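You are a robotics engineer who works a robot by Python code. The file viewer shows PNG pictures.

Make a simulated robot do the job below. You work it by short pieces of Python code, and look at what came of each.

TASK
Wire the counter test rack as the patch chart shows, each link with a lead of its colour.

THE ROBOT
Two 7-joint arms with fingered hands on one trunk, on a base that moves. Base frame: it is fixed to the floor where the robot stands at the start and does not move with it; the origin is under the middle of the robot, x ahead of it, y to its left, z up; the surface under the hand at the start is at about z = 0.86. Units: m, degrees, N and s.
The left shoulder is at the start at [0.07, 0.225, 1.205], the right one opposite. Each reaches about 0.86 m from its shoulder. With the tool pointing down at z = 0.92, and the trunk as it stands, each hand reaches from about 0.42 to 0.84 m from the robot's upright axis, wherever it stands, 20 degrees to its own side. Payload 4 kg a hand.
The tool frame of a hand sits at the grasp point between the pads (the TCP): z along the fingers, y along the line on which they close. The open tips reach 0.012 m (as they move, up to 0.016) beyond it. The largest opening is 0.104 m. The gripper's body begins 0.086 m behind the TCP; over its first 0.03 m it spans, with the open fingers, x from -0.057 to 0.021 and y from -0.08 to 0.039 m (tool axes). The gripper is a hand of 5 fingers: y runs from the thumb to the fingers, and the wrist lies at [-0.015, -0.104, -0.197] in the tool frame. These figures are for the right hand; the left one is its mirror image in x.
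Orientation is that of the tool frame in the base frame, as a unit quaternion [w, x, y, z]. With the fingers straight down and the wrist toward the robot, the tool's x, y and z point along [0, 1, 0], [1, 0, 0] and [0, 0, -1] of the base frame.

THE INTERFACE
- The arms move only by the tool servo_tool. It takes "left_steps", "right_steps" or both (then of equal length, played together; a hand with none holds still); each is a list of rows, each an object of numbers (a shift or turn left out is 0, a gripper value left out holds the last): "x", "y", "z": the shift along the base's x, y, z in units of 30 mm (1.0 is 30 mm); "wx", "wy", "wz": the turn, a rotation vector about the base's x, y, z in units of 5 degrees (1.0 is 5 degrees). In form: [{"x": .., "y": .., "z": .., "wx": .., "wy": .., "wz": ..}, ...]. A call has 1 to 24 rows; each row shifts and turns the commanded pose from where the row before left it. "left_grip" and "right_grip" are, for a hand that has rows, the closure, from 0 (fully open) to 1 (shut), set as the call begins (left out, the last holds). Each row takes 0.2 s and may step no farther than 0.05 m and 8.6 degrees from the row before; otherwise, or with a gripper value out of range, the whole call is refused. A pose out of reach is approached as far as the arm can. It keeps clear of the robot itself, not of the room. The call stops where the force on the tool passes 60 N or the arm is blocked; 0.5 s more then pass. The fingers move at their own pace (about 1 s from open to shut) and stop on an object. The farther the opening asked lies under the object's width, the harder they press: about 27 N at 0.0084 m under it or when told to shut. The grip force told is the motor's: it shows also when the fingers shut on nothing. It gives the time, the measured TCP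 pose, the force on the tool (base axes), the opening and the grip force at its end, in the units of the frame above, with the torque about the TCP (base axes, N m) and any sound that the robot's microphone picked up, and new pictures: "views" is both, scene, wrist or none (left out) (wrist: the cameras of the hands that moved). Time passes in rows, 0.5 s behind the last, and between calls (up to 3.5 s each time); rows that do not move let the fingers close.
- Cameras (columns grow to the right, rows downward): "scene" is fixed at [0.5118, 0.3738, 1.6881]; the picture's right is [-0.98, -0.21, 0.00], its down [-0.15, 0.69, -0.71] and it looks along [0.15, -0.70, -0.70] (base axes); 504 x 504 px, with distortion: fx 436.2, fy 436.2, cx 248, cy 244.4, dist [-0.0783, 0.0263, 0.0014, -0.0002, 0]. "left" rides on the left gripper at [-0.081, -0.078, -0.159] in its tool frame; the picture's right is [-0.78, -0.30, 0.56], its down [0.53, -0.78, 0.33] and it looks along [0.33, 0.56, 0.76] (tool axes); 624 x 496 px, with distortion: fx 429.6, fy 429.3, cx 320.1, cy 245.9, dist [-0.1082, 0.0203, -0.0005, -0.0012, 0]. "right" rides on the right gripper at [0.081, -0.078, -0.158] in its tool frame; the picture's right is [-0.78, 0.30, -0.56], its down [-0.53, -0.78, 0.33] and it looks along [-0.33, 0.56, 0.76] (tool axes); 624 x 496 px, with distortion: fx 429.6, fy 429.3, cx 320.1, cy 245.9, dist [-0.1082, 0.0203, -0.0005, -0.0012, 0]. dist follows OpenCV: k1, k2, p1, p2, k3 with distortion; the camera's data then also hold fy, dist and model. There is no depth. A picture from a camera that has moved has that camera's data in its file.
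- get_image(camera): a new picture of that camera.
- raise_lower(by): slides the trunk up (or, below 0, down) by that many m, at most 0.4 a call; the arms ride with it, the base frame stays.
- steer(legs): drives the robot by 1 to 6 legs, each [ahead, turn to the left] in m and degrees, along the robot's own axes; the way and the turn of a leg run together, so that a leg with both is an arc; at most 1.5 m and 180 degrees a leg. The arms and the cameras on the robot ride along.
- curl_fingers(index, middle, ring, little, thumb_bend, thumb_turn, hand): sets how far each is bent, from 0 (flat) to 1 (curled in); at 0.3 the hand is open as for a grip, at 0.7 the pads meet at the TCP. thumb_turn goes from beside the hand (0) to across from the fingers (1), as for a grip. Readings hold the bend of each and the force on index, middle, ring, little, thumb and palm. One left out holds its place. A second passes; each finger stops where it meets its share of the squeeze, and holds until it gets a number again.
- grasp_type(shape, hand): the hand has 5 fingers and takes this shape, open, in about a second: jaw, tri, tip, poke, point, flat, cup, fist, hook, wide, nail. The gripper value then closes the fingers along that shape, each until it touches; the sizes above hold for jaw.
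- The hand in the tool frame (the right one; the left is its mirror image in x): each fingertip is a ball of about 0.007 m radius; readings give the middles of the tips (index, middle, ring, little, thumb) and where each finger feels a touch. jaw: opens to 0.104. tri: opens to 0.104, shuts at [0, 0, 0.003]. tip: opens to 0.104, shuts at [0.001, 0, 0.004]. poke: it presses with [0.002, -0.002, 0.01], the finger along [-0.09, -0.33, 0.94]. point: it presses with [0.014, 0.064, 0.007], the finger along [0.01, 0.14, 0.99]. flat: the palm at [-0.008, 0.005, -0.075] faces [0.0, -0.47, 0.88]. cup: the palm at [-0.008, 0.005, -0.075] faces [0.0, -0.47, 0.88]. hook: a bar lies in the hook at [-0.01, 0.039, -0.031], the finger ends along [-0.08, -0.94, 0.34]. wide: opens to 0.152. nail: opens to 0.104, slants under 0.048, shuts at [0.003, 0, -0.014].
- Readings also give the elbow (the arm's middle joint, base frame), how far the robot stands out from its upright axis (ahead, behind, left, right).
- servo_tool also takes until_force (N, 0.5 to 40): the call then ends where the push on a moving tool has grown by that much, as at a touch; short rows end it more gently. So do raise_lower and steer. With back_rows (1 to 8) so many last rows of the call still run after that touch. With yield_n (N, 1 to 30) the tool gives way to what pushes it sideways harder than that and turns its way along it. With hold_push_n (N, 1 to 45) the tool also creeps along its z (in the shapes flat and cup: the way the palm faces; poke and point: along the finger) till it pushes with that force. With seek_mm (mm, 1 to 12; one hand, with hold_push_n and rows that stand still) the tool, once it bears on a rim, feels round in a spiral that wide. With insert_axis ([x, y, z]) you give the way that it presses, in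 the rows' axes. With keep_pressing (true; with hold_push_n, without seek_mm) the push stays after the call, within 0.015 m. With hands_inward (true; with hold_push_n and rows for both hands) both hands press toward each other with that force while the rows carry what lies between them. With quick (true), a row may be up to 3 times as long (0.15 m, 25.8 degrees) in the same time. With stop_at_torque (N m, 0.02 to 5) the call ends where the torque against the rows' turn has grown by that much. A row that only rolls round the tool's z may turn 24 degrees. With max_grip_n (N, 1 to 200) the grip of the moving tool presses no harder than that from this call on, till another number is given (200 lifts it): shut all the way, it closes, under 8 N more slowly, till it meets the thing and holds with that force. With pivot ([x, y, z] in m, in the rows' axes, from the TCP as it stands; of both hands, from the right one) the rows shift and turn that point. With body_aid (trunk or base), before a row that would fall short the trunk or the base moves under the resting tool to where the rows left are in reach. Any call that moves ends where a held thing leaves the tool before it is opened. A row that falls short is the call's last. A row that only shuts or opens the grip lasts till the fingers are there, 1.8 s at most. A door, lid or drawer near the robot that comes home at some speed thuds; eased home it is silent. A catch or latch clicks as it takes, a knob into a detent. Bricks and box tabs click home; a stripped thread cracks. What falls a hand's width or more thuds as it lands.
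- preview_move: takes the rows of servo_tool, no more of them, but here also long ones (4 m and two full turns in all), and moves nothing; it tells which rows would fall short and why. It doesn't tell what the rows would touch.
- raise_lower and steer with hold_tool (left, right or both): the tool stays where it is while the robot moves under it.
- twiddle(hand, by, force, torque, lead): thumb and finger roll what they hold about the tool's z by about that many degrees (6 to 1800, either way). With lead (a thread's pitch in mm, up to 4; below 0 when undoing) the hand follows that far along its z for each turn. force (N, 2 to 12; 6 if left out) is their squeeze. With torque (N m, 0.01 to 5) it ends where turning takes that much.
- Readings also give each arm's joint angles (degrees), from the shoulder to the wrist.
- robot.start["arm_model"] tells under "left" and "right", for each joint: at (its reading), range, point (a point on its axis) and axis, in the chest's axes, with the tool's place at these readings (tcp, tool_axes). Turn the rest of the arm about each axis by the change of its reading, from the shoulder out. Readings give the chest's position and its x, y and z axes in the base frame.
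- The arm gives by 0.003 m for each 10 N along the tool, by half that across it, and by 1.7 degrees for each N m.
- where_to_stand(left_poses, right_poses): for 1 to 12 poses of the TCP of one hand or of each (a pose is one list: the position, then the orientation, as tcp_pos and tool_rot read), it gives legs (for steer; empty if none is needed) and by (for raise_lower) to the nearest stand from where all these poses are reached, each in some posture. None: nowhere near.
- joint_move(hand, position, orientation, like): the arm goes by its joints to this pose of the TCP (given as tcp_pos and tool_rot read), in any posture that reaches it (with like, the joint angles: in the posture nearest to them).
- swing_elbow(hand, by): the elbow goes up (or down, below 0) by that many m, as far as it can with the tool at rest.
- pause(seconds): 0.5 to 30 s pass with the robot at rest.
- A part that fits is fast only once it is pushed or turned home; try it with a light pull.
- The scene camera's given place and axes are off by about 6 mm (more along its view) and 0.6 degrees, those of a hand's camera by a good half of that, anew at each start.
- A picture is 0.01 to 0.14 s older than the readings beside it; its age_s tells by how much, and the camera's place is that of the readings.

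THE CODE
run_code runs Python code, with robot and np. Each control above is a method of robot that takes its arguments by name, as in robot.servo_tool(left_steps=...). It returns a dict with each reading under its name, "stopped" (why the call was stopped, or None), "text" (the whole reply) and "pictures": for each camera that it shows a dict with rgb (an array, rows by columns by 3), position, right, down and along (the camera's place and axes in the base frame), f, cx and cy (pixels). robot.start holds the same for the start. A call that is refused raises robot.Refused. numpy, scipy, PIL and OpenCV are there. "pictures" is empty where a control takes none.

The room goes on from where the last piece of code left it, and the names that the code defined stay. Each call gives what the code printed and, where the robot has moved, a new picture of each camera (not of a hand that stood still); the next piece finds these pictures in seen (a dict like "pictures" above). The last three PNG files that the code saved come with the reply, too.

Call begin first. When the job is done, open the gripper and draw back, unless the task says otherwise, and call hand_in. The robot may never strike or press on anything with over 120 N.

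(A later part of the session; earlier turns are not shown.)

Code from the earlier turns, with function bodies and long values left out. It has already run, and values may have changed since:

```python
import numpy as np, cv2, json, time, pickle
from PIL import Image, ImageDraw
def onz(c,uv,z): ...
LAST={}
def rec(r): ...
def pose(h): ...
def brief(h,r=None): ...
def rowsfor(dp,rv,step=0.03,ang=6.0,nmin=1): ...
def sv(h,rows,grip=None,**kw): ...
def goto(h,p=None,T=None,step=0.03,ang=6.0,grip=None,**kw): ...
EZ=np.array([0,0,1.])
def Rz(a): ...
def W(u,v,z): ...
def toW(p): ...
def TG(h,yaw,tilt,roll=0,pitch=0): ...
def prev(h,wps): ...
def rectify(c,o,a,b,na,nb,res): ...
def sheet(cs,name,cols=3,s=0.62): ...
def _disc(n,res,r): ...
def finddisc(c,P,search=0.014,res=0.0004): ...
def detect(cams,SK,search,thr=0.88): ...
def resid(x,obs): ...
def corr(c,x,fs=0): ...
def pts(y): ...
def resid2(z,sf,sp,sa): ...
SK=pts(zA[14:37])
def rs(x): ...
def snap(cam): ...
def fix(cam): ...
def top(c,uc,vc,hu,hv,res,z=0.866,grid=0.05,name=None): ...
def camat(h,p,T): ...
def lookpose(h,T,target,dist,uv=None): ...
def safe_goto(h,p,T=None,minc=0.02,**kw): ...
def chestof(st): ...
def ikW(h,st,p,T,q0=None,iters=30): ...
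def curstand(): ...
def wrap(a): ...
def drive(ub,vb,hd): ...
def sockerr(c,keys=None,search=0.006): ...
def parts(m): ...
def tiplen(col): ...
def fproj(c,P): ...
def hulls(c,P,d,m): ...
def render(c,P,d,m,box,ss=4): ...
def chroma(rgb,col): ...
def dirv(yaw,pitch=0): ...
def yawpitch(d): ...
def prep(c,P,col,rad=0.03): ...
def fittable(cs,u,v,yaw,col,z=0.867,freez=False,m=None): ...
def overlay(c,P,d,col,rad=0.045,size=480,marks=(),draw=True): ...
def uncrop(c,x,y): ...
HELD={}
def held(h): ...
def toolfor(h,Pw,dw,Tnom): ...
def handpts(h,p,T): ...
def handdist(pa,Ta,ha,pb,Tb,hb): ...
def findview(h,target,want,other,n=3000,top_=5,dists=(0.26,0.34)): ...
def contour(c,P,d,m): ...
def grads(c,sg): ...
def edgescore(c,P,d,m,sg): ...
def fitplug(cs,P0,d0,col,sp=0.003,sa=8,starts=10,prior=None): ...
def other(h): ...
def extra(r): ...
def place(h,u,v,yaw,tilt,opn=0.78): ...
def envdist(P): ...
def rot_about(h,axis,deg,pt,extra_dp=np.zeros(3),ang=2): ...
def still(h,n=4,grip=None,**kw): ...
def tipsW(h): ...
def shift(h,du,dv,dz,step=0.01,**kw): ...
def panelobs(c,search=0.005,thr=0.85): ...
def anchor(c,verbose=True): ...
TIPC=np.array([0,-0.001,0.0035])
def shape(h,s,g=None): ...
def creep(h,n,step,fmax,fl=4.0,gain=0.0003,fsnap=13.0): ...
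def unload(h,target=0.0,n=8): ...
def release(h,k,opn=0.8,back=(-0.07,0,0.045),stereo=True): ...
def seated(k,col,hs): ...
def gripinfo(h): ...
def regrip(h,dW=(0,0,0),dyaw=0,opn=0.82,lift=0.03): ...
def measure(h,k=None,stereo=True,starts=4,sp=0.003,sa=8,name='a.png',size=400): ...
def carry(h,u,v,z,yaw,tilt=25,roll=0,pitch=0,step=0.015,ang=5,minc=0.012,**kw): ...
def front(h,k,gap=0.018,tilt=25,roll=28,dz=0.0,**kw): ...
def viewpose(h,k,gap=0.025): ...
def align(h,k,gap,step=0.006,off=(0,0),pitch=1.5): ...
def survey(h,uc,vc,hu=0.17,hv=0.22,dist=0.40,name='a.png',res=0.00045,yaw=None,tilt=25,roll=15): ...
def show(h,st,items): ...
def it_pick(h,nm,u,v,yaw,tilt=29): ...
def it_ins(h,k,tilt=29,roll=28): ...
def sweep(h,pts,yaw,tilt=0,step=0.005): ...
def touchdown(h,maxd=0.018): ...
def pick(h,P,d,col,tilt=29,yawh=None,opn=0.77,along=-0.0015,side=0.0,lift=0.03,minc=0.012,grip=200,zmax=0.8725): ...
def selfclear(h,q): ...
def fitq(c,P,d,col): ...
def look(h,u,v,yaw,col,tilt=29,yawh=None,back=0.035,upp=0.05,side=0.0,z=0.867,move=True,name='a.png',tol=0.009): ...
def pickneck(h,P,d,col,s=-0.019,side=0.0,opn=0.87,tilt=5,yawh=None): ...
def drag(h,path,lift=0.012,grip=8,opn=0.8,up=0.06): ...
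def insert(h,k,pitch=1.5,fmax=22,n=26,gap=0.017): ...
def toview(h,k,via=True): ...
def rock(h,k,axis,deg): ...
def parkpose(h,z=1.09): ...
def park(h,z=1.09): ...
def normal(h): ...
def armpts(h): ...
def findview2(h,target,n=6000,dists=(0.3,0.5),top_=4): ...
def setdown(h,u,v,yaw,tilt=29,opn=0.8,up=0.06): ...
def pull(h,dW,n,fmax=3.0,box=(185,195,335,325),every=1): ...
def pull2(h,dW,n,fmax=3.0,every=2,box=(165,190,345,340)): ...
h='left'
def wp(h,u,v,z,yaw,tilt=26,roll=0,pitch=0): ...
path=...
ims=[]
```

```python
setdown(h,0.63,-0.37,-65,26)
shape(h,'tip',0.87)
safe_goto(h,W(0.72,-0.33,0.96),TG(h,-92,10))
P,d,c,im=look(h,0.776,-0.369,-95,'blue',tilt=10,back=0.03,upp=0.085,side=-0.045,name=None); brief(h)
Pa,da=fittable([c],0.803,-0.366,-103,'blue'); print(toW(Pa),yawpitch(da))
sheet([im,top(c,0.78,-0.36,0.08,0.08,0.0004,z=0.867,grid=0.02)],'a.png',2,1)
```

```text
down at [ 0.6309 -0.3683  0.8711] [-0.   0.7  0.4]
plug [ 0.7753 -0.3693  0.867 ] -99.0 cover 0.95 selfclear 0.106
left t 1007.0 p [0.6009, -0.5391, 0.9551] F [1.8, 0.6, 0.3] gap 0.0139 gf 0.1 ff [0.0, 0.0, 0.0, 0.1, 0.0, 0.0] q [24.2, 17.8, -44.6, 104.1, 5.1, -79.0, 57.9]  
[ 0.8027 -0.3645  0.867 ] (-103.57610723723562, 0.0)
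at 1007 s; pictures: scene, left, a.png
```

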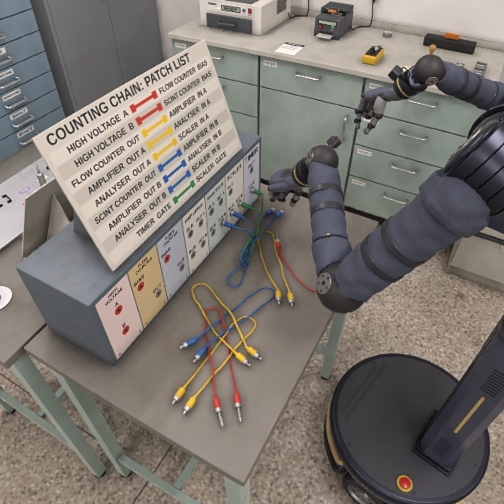

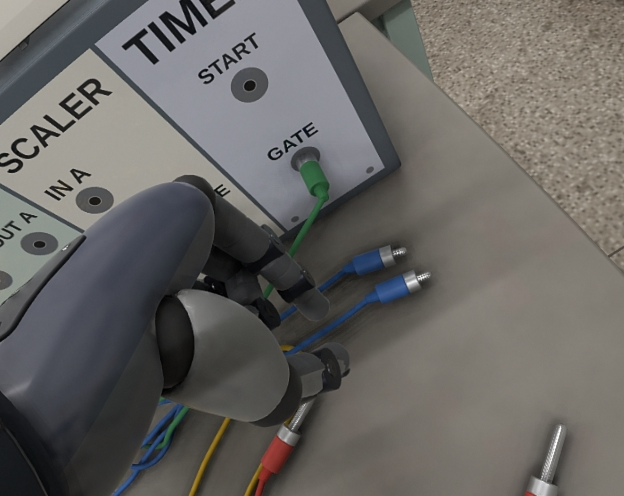

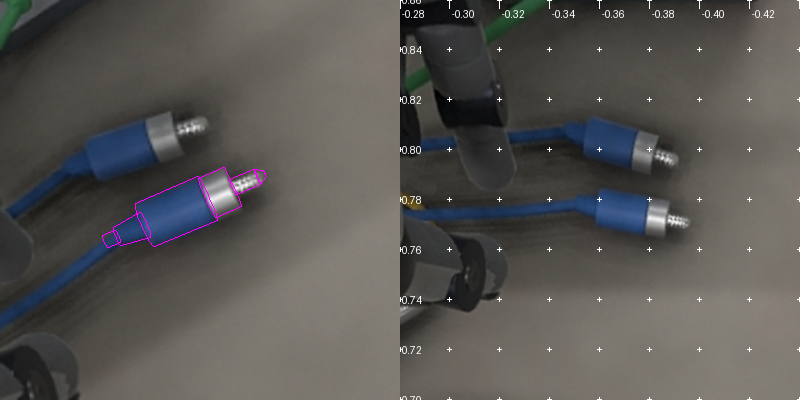

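```python
for uv in [(560,425),(543,487),(307,400),(280,452)]: print(toW(onz(c,uv,0.867)))
top(snap('scene'),0.68,-0.28,0.19,0.22,0.0006,name='a.png');
```

```text
[ 0.657  -0.4094  0.867 ]
[ 0.6357 -0.3851  0.867 ]
[ 0.7384 -0.285   0.867 ]
[ 0.717 -0.255  0.867]
at 1007 s; pictures: a.png
```

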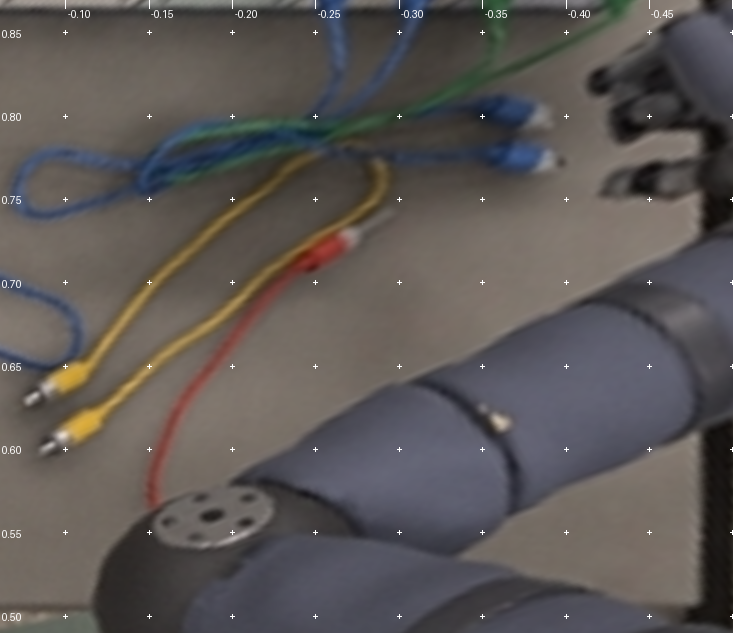

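```python
ok,im=pickneck(h,P,d,'blue',s=-0.0185,side=0.0,opn=0.87,tilt=5,yawh=-97)
if ok: drag(h,[(-0.055,0.004,-10)],opn=0.87)
shift(h,-0.01,0,0.01); shape(h,'nail',0.77)
c=snap(h); sheet([im,top(c,0.74,-0.36,0.08,0.08,0.0004,z=0.867,grid=0.02)],'b.png',2,1)
P,d,c,im=look(h,0.719,-0.364,-110,'blue',tilt=30,tol=0.015)
```

```text
gap 0.0139
True tips z [0.869  0.8707] [1.1, 0.1, 0.0, 0.0, 0.0, 0.0] [[-0.0033, 0.0153, 0.011], None, None, None, None]
left t 1016.3 p [0.6389, -0.5689, 0.8846] F [-1.1, 0.2, 0.1] gap 0.0 gf 3.6 ff [0.5, 0.0, 0.0, 0.0, 0.5, 0.1] q [29.5, 12.1, -47.9, 82.0, 4.6, -68.4, 54.0]  
left t 1018.2 p [0.5867, -0.5473, 0.8845] F [-0.8, 1.3, 1.1] gap 0.0 gf 3.2 ff [0.3, 0.0, 0.0, 0.0, 0.4, 0.1] q [24.3, 17.5, -50.3, 93.5, 7.6, -68.0, 48.5]  
plug [ 0.7046 -0.3617  0.867 ] -113.6 cover 0.96 selfclear 0.106
at 1029 s; pictures: scene, left, b.png, a.png
```

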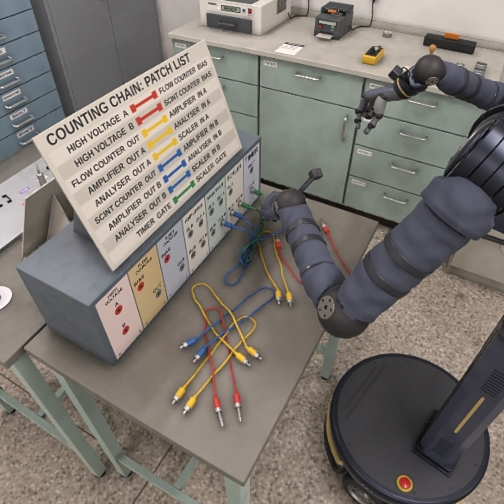

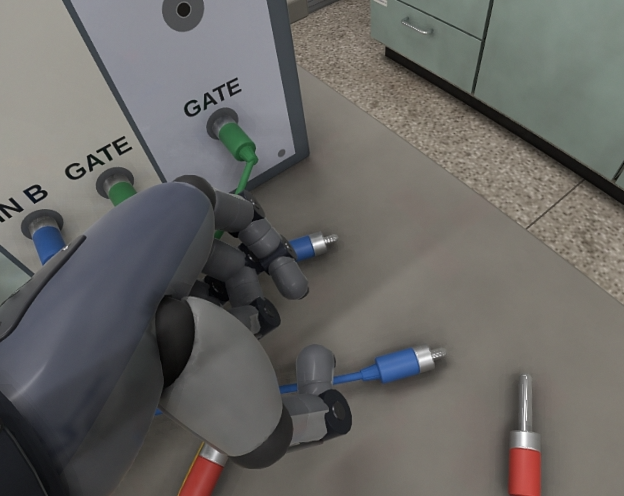

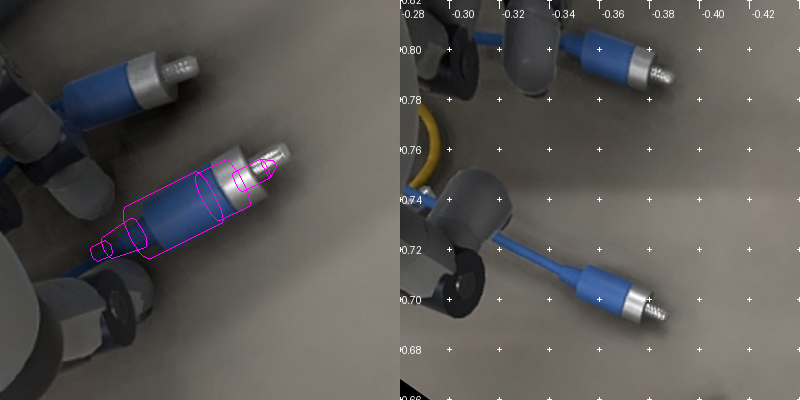

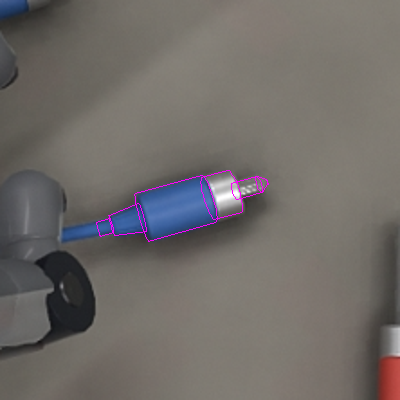

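```python
ok=pick(h,P,d,'blue',tilt=31,along=-0.002)
Image.open('a.png').save('b.png')
k='NINB'
if ok and LAST[h+'_finger_gap']>0.0065:
    carry(h,0.71,-0.30,0.97,-70,31,5)
    carry(h,0.75,-0.17,0.97,0,31,28)
    carry(h,0.79,-0.16,0.94,0,31,28)
    front(h,k,tilt=31)
    shape('right','nail',0.9); toview('right',k)
    _=measure(h,k)
```

```text
touch True tips z [0.8682 0.87  ] ff [1.8, 0.1, 0.1, 0.0, 0.0, 0.1] Fz 2.06
left t 1039.8 p [0.5626, -0.5588, 0.8839] F [0.5, 0.0, -0.3] gap 0.0069 gf 11.9 ff [11.4, 0.1, 0.1, 0.1, 11.2, 0.0] q [19.1, 23.6, -44.0, 91.3, 36.5, -44.3, 36.5]  
contacts below tip centres mm [0.9 0.5] gap 0.0069 N 11.4
fit [183, 183] moved [-2.3  0.6 -0.3] yaw/pitch [-114.8   -1.8] loc [ -4.4  -3.3 -12. ]
clear when home [0.0503 0.0292 0.0427] q [14.8, 12.1, -17.4, 93.6, -7.8, -88.3, 136.2] F [ 0.1667  0.4714 -0.1   ] gap 0.0063
view [ 0.7367 -0.3134  0.9665] hands apart 0.108
left anch 11 med 0.03 shift [-0.5  0.2  0.1]
right anch 15 med 0.08 shift [1.2 1.  0.6]
fit [374, 374] moved [ 0.9  1.4 -1.2] yaw/pitch [0.5 9.5] loc [ -4.9  -1.5 -11.2] TIP-socket [-19.1   2.7   3.9]
at 1057 s; pictures: scene, right, left, b.png, a.png
```

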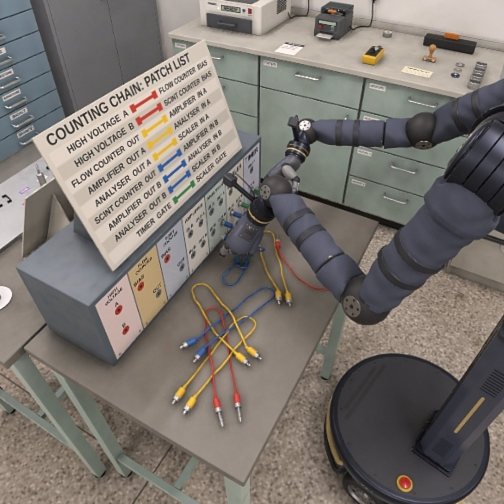

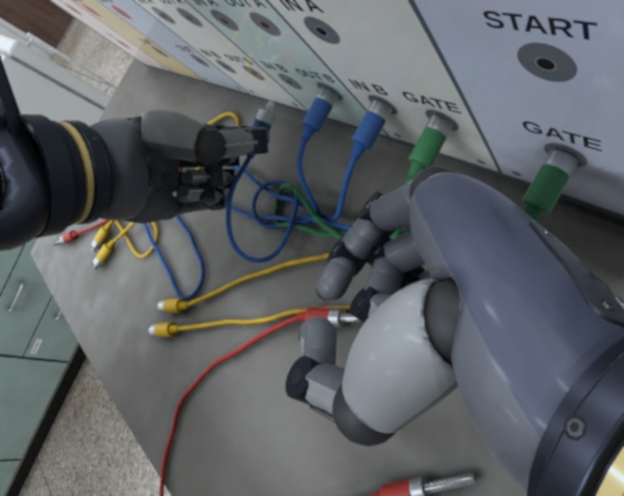

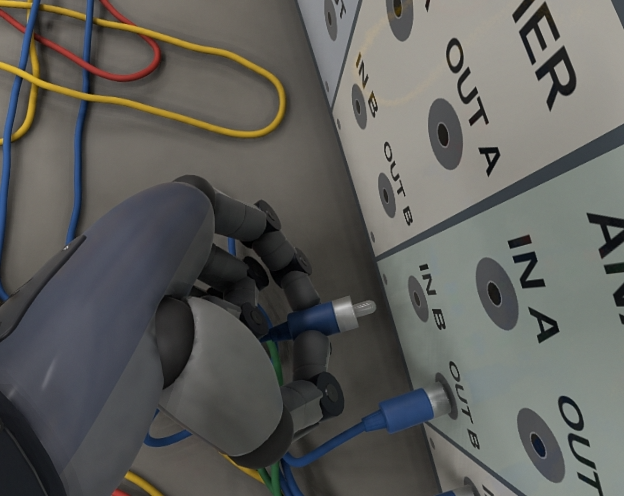

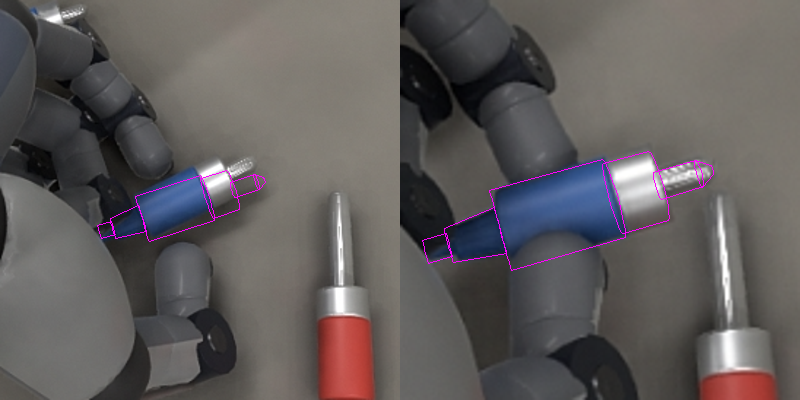

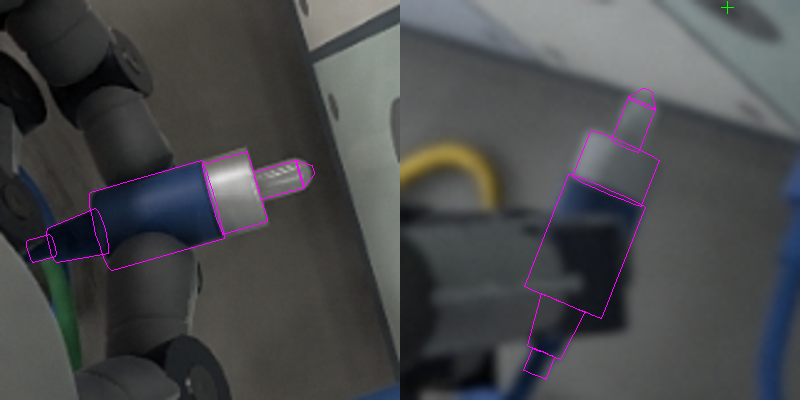

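```python
lib26=r'''
def rock(h,k,axis,deg):
    r=rot_about(h,axis,deg,SK[k],ang=1); sn='snap' in r['text']
    r=sv(h,[{}]*4); sn=sn or 'snap' in r['text']
    print('rock',np.round(toW(axis)),deg,np.round(toW(r[h+'_mean force']),1),np.round(toW(r[h+'_torque']),2),'SNAP' if sn else '')
    if sn: HELD[h]['snap']=True
    return sn
def lift_tail(h,k,dz):
    r=sv(h,rowsfor(EZ*dz,np.zeros(3),0.0005)+[{}]*4); sn='snap' in r['text']
    print('tail',dz,np.round(toW(r[h+'_mean force']),1),'SNAP' if sn else '')
    if sn: HELD[h]['snap']=True
    return sn
def finish(h,k,s):
    if not s and toW(LAST[h+'_force'])[0]<-12:
        s=lift_tail(h,k,0.001) or lift_tail(h,k,0.001) or creep(h,4,0.001,22)
    if s:
        if toW(LAST[h+'_force'])[0]>-13: creep(h,5,0.001,20)
        release(h,k)
    return s
'''
open('lib26.py','w').write(lib26); exec(lib26)
s=insert(h,k,pitch=0.0,fmax=17); gripinfo(h)
s=finish(h,k,s)
```

```text
clear when home [0.056  0.021  0.0133]
left anch 9 med 0.04 shift [-0.   0.5  0.3]
right anch 14 med 0.08 shift [1.2 1.1 0.6]
fit [345, 345] moved [-0.3 -0.4  0.9] yaw/pitch [0.4 0.7] loc [ -4.8  -2.3 -11.9] TIP-socket [-17.   -0.4   0.4]
clear when home [0.0554 0.0201 0.0107]
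1.0:[0.1 0.1 -0.2|11] 2.0:[-0.7 0.2 0.3|11] 3.0:[-0.9 -0.1 0.0|11] 4.0:[-1.4 -0.6 0.1|11] 5.0:[-1.9 -0.3 0.6|12] 6.0:[-1.7 0.4 -0.0|13] 7.0:[-3.0 0.4 0.2|23] 8.0:[-4.4 0.3 -0.3|25] 9.0:[-5.0 -0.0 -0.6|25] 10.0:[-6.3 -0.1 -0.5|26] 11.0:[-7.6 0.1 -0.2|26] 12.0:[-8.5 0.7 -0.5|26] 13.0:[-9.7 -0.3 0.2|26] 14.0:[-11.0 -1.0 -0.2|26] 15.0:[-11.7 -0.5 -0.8|26] 16.0:[-9.4 -0.6 -0.2|26]heard: snap 17.0:[-8.5 -0.5 -0.1|26] 18.0:[-10.9 -0.9 -0.1|26] 19.0:[-11.4 -1.2 0.6|26] 20.0:[-13.6 -0.5 0.7|26] travel [12.2 -0.7 -0.6]
contacts below tip centres mm [1.3 1.5] gap 0.0061 N 26.7
force now [-0.6 -0.9  0.5]
force now [ 3.  -1.2  0. ]
force now [0.3 0.5 0.3]
left anch 12 med 0.04 shift [ 0.4  0.7 -0. ]
right anch 14 med 0.08 shift [1.2 1.1 0.6]
NINB body centre - socket [-18.4  -1.2  -0.2] [-0.2  1.6] [291, 291, 288]
at 1091 s; pictures: scene, left, b.png, a.png
```

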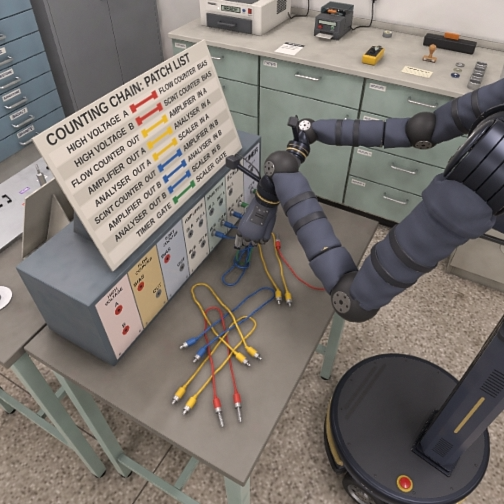

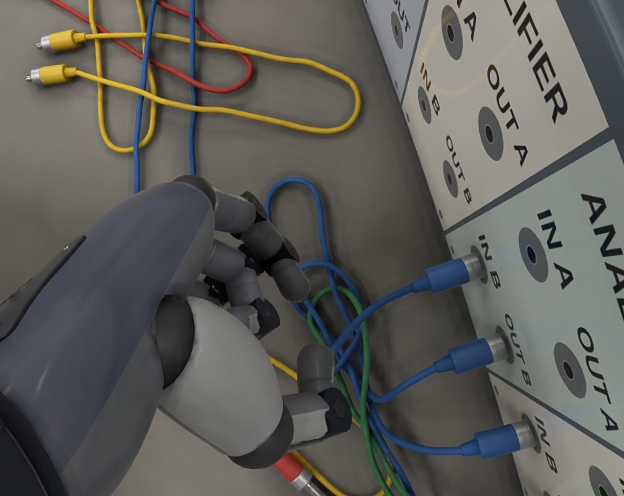

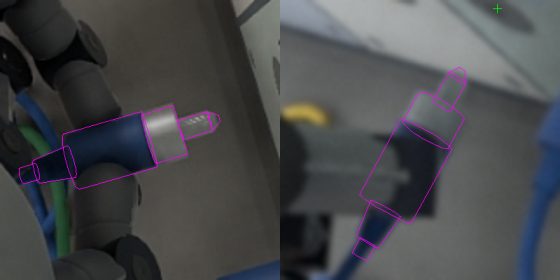

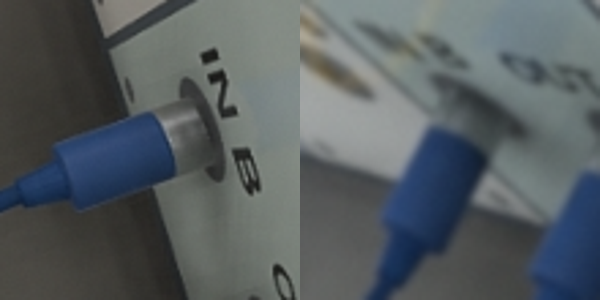

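```python
shift('left',-0.03,0.02,0.06); safe_goto('left',W(0.68,-0.02,1.08),TG('left',-70,25,10))
h='right'; safe_goto(h,W(0.72,-0.44,0.99),TG(h,85,40)); shape(h,'tip',0.82); brief(h)
c=snap(h); top(c,0.77,-0.36,0.09,0.1,0.0004,z=0.867,grid=0.02,name='a.png');
```

```text
right t 1100.8 p [0.5544, -0.6346, 0.9894] F [0.3, -0.6, -0.1] gap 0.0179 gf 0.0 ff [0.0, 0.0, 0.0, 0.0, 0.0, 0.1] q [21.6, 29.5, -35.7, 101.1, 47.4, -49.2, 41.1]
at 1101 s; pictures: scene, right, left, a.png
```

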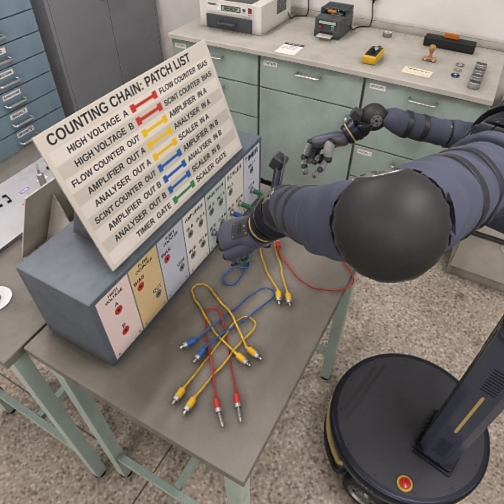

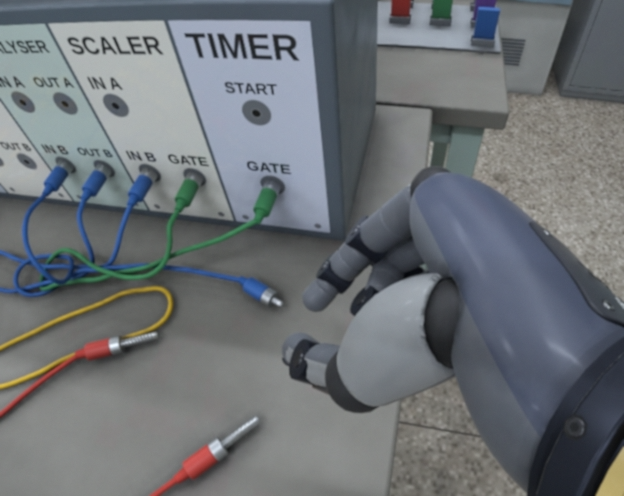

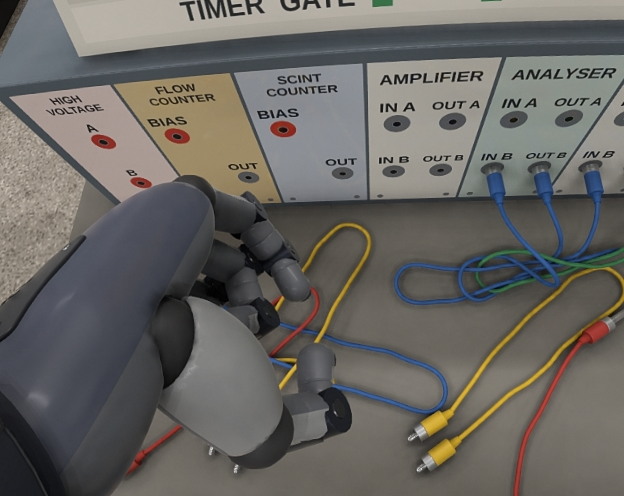

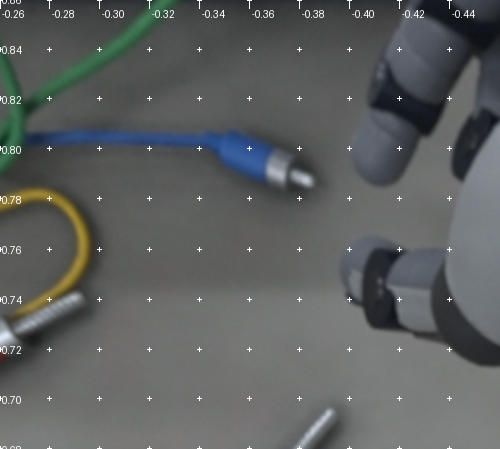

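```python
P,d=fittable([c],0.797,-0.358,-112,'blue'); print(toW(P),yawpitch(d))
T=TG(h,76,42); pg=P+d*0.004-T@TIPC
safe_goto(h,pg+W(-0.005,-0.045,0.02),T,minc=0.012); sv(h,[{}],0.79)
r=goto(h,pg+W(0,0,0.012),T,step=0.005,until_force=3); print(r['stopped'])
ok=touchdown(h); print(ok,tipsW(h)); im=overlay(snap(h),P,d,'blue',0.06,400)
if ok:
    r=sv(h,[{}]*4,1.0,max_grip_n=8); shift(h,0,0,0.005,0.003); brief(h)
    r=shift(h,-0.052,-0.002,0,0.006); brief(h); sv(h,rowsfor(-EZ*0.008,np.zeros(3),0.002),until_force=2.5); sv(h,[{}],0.8); shift(h,0,-0.03,0.05)
safe_goto(h,W(0.68,-0.52,1.06),TG(h,100,40))
h='left'; normal(h); safe_goto(h,W(0.71,-0.28,0.98),TG(h,-105,28))
sheet([im],'b.png',1,1)
P,d,c,im=look(h,0.745,-0.36,-112,'blue',tilt=31,tol=0.02,upp=0.06)
```

```text
[ 0.7969 -0.3602  0.867 ] (-110.07967258619522, 0.0)
None
True [[ 0.8146 -0.368   0.8709]
 [ 0.778  -0.3596  0.8698]]
right t 1110.7 p [0.6492, -0.5882, 0.8755] F [0.7, -1.0, -0.2] gap 0.0069 gf 3.6 ff [2.9, 0.1, 0.0, 0.0, 3.0, 0.0] q [23.9, 7.6, -37.7, 69.0, 32.4, -31.8, 41.3]  
right t 1112.9 p [0.5992, -0.5728, 0.876] F [0.4, -0.2, 0.1] gap 0.0077 gf 4.1 ff [3.4, 0.1, 0.1, 0.0, 3.4, 0.1] q [14.8, 11.0, -35.7, 81.8, 26.8, -34.7, 44.8]  
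posture [-1.5, 109.1, -30.1, 132.4, 42.1, -30.8, 114.0] -> [-32.  66.  25. 132.  53. -65.  74.]
[-30.4, 64.1, 24.5, 132.1, 52.7, -66.4, 73.2]
plug [ 0.7887 -0.3587  0.867 ] 71.9 cover 0.80 selfclear 0.106
Traceback (most recent call last):
  File "code112", line 13, in <module>
    P,d,c,im=look(h,0.745,-0.36,-112,'blue',tilt=31,tol=0.02,upp=0.06)
             ~~~~^^^^^^^^^^^^^^^^^^^^^^^^^^^^^^^^^^^^^^^^^^^^^^^^^^^^^
RuntimeError: fit does not match the guess
at 1126 s; pictures: scene, right, left, b.png, a.png
```

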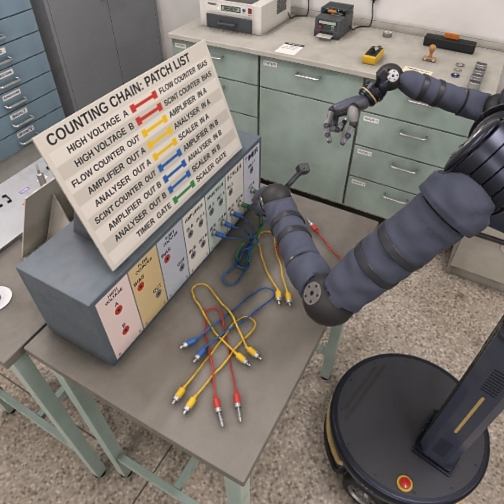

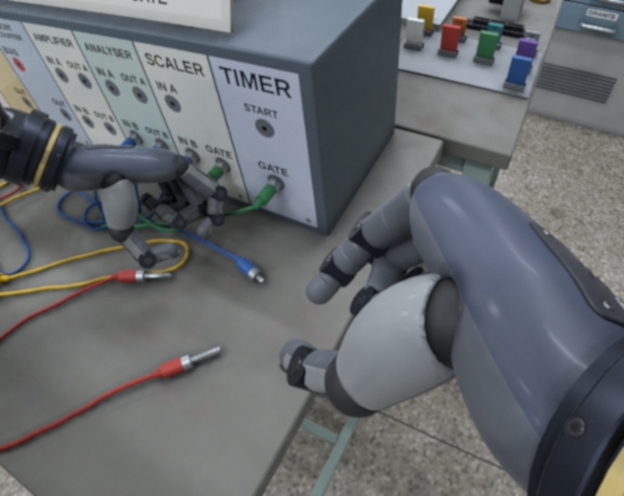

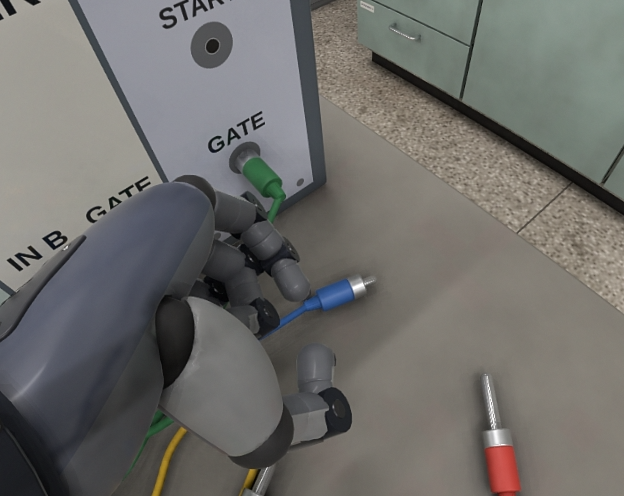

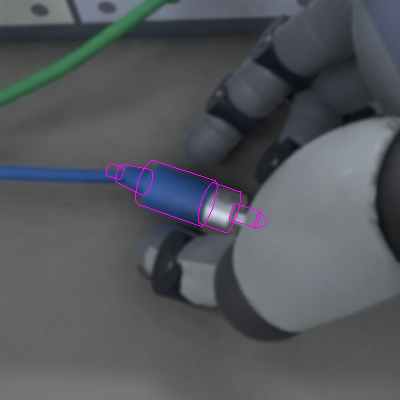

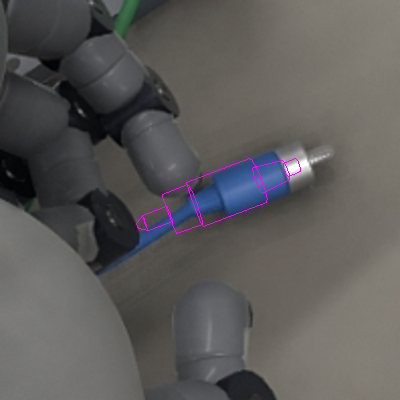

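```python
P,d=fittable([c],0.786,-0.365,-108,'blue'); print(toW(P),yawpitch(d))
shift('left',-0.02,0.03,0.05); safe_goto('left',W(0.70,-0.10,1.04),TG('left',-90,28,5))
h='right'
T=TG(h,78,40); pg=P+d*0.003-T@TIPC
safe_goto(h,pg+W(-0.005,-0.055,0.03),T,minc=0.012); sv(h,[{}],0.79); sv(h,[{}])
c=snap(h); P,d=fittable([c],*toW(P)[:2],-108,'blue'); print(toW(P),yawpitch(d),fitq(c,P,d,'blue')); pg=P+d*0.003-T@TIPC
goto(h,pg+W(0,-0.015,0.02),T,step=0.008)
r=goto(h,pg+W(0,0,0.012),T,step=0.005,until_force=3); print(r['stopped'])
ok=touchdown(h); print(ok,tipsW(h))
if ok:
    r=sv(h,[{}]*4,1.0,max_grip_n=8); shift(h,0,0,0.012,0.003); brief(h)
    p,T=pose(h); r=goto(h,p+W(-0.085,0.035,0),Rz(-42)@T,step=0.006,ang=3); brief(h); print(still(h))
    sv(h,rowsfor(-EZ*0.016,np.zeros(3),0.002),until_force=2.5); sv(h,[{}],0.8); shift(h,-0.02,-0.02,0.05)
safe_goto(h,W(0.66,-0.44,1.0),TG(h,80,35)); sv(h,[{}])
c=snap(h); top(c,0.73,-0.32,0.1,0.12,0.0004,z=0.867,grid=0.02,name='a.png');
```

```text
[ 0.797  -0.3602  0.867 ] (-109.42701996086646, 0.0)
[ 0.7861 -0.3639  0.867 ] (-105.93814530447844, 0.0) 0.9314852952957153
None
True [[ 0.8049 -0.3702  0.8697]
 [ 0.7693 -0.3623  0.8711]]
right t 1141.3 p [0.6389, -0.5876, 0.8833] F [0.2, -0.2, 0.2] gap 0.0097 gf 3.9 ff [3.0, 0.0, 0.0, 0.1, 2.9, 0.0] q [23.1, 8.6, -37.0, 72.7, 32.2, -35.6, 39.1]  
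right t 1145.0 p [0.5702, -0.5294, 0.8841] F [-0.1, 0.5, -1.2] gap 0.0089 gf 3.6 ff [2.8, 0.0, 0.0, 0.1, 2.6, 0.0] q [-0.2, -5.3, -39.4, 89.9, -43.2, -55.4, 106.6]  
[-0.2701 -0.2418 -0.13  ]
at 1154 s; pictures: scene, right, left, a.png
```

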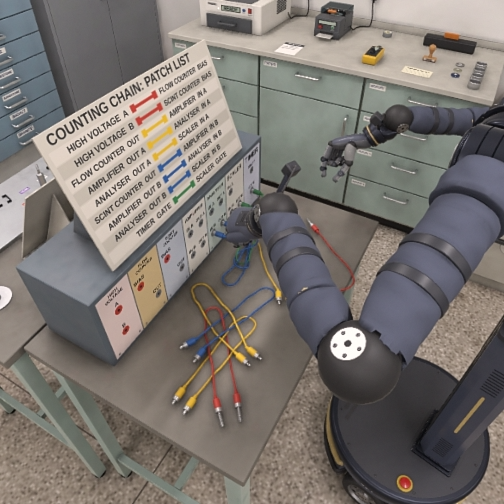

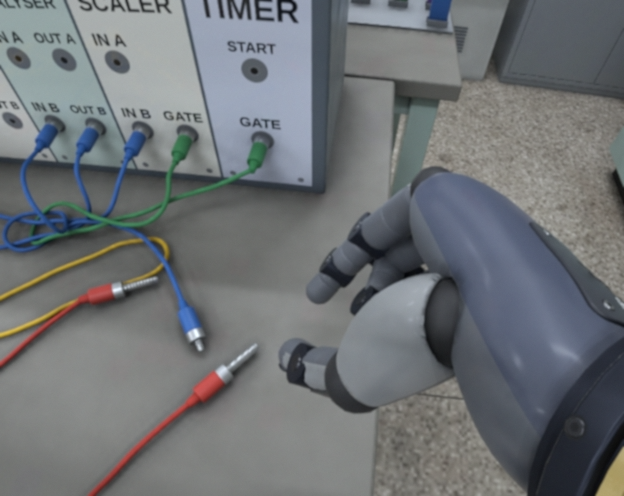

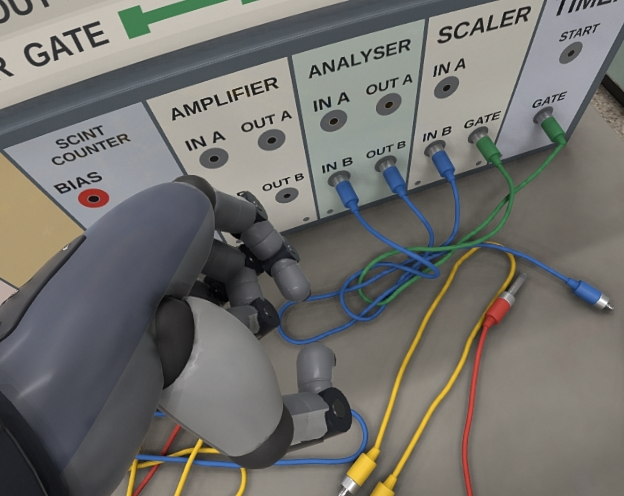

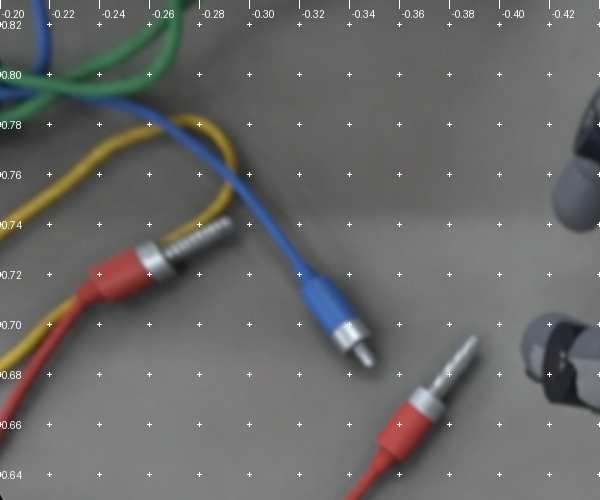

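```python
safe_goto('right',W(0.66,-0.54,1.06),TG('right',100,40))
h='left'; safe_goto(h,W(0.70,-0.27,0.99),TG(h,-125,28))
P,d,c,im=look(h,0.707,-0.332,-143,'blue',tilt=31,yawh=-135,back=0.03,upp=0.055,side=-0.01,name=None)
ok=pick(h,P,d,'blue',tilt=31,along=-0.002,yawh=-139)
Image.open('a.png').save('b.png')
k='AOUTB'
if ok and LAST[h+'_finger_gap']>0.006:
    carry(h,0.69,-0.27,0.96,-95,31,5); print(still(h))
    carry(h,0.72,-0.15,0.97,-20,31,22); print(still(h))
    carry(h,0.78,-0.112,0.945,0,31,28); print(still(h))
    front(h,k,tilt=31)
    toview('right',k)
    _=measure(h,k)
```

```text
plug [ 0.7046 -0.3358  0.867 ] -147.1 cover 0.97 selfclear 0.106
touch True tips z [0.8684 0.8695] ff [0.2, 0.6, 0.1, 0.0, 0.0, 0.0] Fz 1.28
left t 1169.7 p [0.5677, -0.5326, 0.8835] F [-0.5, -0.9, 0.1] gap 0.0105 gf 27.5 ff [23.2, 0.1, 0.1, 0.0, 23.4, 0.1] q [28.5, 27.4, -47.7, 80.4, 73.4, -49.6, -5.8]  
contacts below tip centres mm [-1.5 -0. ] gap 0.0105 N 23.2
fit [131, 71] moved [3.8 2.8 0.1] yaw/pitch [-129.8    1.9] loc [ -0.2  -0.6 -14.9]
[-0.0853  0.0047 -0.07  ]
[ 0.2244 -0.1812 -0.27  ]
[ 0.0758 -0.0077 -0.29  ]
clear when home [0.0496 0.0188 0.04  ] q [10.2, 13.2, -6.4, 96.2, -2.7, -80.6, 116.8] F [-0.6266  0.3277 -0.1   ] gap 0.0105
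view [ 0.7367 -0.2654  0.9665] hands apart 0.111
left anch 11 med 0.04 shift [-0.5  1.6 -0. ]
right anch 13 med 0.09 shift [ 0.3  0.5 -0.2]
fit [331, 329] moved [2.1 2.  2. ] yaw/pitch [-10.7  13.4] loc [ -3.3   0.5 -16.4] TIP-socket [-17.8  -3.2   7.9]
at 1185 s; pictures: scene, right, left, b.png, a.png
```

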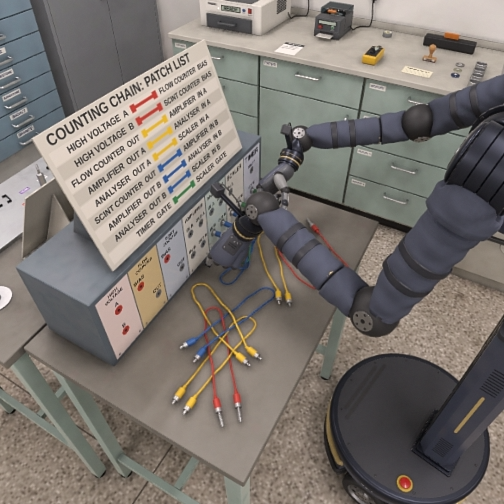

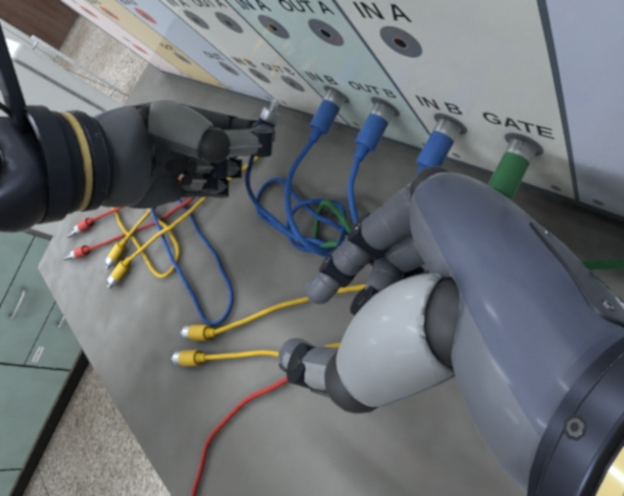

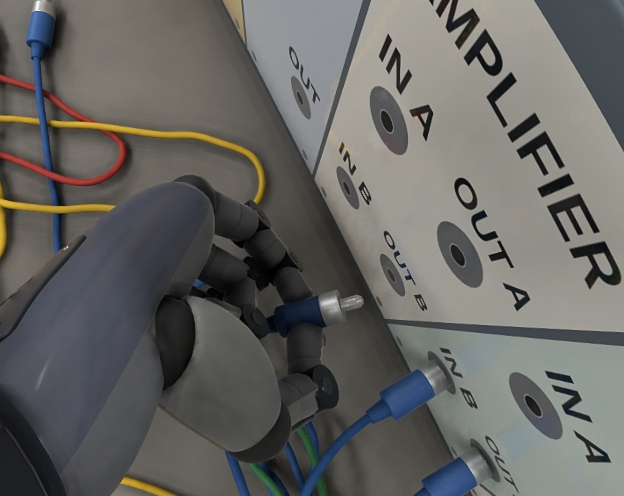

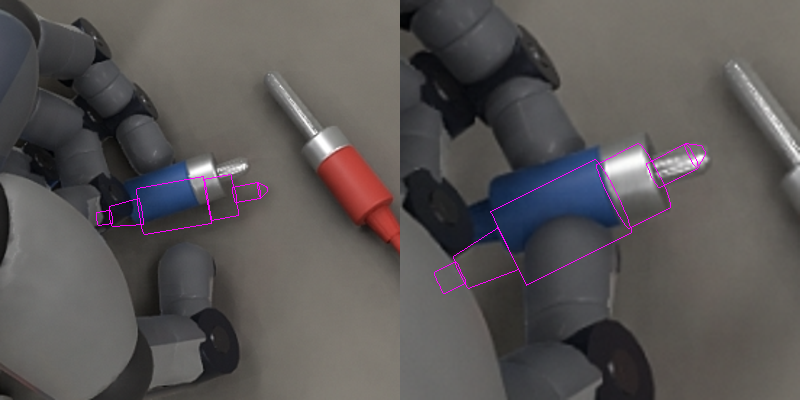

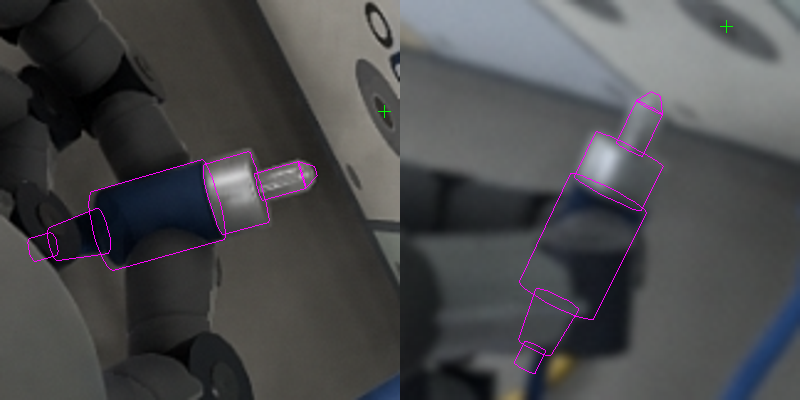

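```python
import os
import ast
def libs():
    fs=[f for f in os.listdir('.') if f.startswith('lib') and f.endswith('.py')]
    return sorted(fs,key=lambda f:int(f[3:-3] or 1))
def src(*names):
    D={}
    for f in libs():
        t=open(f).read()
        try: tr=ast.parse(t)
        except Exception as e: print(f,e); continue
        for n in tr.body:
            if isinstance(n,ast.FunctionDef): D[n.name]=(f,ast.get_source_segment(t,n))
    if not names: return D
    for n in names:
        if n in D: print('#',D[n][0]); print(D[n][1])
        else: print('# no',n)
print({k:v[0] for k,v in src().items()})
src('align','insert','finish','release','measure','lift_tail','rock','creep')
```

```text
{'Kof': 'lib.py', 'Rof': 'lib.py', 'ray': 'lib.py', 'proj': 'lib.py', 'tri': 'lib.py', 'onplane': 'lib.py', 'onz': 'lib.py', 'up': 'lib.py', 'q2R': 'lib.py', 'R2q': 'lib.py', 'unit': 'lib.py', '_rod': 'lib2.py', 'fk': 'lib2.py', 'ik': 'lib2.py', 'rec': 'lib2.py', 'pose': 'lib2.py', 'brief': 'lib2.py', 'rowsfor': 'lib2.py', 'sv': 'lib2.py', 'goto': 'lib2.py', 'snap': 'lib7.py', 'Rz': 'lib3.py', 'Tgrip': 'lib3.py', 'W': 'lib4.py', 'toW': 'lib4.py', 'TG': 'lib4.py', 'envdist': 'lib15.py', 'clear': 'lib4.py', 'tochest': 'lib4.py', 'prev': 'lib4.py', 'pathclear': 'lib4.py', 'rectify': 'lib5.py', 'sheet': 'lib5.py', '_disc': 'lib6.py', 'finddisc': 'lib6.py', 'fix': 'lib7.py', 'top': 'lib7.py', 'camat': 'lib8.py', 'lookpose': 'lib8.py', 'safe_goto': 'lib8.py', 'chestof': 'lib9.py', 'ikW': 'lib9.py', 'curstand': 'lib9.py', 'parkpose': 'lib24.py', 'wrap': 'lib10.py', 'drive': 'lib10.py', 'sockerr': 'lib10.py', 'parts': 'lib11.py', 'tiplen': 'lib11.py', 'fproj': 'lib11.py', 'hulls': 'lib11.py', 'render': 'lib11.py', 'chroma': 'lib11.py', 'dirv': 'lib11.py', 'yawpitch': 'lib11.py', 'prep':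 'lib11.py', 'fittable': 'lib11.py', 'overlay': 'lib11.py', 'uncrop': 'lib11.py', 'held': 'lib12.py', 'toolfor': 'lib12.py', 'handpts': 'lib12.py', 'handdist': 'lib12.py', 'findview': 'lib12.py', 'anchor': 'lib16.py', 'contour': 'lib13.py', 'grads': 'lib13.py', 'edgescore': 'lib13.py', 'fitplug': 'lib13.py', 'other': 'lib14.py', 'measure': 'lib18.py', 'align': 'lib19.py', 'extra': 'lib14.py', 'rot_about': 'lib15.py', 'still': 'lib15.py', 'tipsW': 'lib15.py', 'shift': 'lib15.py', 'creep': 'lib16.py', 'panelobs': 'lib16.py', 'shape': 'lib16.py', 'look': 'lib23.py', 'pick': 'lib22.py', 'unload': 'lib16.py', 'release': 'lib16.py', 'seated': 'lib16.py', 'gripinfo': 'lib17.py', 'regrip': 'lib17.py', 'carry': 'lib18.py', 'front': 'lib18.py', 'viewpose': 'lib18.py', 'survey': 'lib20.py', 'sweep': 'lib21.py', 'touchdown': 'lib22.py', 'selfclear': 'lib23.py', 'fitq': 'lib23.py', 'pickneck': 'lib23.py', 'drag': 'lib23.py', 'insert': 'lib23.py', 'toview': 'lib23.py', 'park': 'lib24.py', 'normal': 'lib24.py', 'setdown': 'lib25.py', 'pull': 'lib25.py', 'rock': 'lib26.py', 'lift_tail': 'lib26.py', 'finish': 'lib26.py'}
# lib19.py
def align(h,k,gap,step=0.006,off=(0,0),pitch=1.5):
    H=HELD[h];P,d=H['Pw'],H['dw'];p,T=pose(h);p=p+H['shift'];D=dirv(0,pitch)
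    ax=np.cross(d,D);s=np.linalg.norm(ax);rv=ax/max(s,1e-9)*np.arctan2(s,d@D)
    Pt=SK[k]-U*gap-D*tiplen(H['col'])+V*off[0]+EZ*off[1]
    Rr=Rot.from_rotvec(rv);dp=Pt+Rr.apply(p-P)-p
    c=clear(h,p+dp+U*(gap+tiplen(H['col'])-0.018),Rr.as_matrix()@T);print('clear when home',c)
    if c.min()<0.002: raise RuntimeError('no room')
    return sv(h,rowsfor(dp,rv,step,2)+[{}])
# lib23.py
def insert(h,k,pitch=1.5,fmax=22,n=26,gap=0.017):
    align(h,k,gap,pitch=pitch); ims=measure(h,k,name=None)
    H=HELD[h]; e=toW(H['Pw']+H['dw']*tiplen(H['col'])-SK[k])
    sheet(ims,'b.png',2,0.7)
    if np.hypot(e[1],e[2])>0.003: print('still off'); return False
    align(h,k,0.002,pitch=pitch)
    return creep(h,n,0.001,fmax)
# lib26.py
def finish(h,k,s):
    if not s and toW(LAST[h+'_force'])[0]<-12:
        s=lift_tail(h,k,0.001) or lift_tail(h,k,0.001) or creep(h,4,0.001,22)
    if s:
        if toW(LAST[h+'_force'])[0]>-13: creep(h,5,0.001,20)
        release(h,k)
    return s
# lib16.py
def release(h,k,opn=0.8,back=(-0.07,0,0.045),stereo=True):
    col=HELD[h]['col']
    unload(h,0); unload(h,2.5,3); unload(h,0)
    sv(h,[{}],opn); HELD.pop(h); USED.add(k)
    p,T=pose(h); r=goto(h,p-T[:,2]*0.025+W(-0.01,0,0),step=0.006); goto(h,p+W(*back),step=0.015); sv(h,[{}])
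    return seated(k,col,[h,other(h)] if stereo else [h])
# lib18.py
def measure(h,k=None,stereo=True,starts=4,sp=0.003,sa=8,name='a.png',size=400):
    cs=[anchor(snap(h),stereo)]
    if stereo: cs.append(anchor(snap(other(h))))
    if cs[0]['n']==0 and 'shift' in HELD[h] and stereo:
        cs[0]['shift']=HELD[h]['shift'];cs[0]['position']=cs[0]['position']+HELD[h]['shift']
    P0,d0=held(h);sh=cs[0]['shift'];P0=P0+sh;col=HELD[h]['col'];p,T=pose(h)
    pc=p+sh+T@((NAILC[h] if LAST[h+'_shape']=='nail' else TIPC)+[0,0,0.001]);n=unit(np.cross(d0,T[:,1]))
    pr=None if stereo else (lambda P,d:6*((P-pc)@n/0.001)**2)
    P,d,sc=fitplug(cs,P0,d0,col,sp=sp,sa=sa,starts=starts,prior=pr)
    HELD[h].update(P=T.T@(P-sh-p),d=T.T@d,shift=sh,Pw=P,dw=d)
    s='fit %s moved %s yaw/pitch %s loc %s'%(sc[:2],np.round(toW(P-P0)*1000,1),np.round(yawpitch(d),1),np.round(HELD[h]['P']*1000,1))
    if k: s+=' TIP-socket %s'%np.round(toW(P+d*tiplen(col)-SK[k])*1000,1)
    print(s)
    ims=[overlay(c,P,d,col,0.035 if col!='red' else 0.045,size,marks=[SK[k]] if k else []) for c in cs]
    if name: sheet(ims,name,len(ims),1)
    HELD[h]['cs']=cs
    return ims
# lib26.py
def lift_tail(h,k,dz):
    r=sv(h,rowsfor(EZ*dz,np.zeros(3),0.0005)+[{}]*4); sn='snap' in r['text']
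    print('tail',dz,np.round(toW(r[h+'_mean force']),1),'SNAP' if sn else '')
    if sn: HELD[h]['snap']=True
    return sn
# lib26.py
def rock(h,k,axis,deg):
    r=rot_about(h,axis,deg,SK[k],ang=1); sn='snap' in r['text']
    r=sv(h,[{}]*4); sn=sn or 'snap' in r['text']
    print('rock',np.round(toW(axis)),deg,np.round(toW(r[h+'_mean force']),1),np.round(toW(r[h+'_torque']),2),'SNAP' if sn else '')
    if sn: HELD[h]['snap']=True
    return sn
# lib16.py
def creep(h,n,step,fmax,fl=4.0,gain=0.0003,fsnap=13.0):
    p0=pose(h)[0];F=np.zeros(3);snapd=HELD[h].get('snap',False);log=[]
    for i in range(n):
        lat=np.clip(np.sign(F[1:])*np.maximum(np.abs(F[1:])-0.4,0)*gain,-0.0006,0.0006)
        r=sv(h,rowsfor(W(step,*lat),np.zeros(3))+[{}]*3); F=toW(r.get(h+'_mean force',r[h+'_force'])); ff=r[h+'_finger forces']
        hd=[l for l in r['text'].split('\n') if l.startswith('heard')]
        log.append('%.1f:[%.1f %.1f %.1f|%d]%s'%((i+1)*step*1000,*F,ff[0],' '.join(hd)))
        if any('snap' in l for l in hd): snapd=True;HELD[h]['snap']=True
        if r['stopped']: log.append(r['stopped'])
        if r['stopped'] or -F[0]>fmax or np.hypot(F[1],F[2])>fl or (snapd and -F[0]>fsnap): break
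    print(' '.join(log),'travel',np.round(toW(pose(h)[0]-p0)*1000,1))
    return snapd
at 1185 s; pictures: none, as the robot has not moved
```

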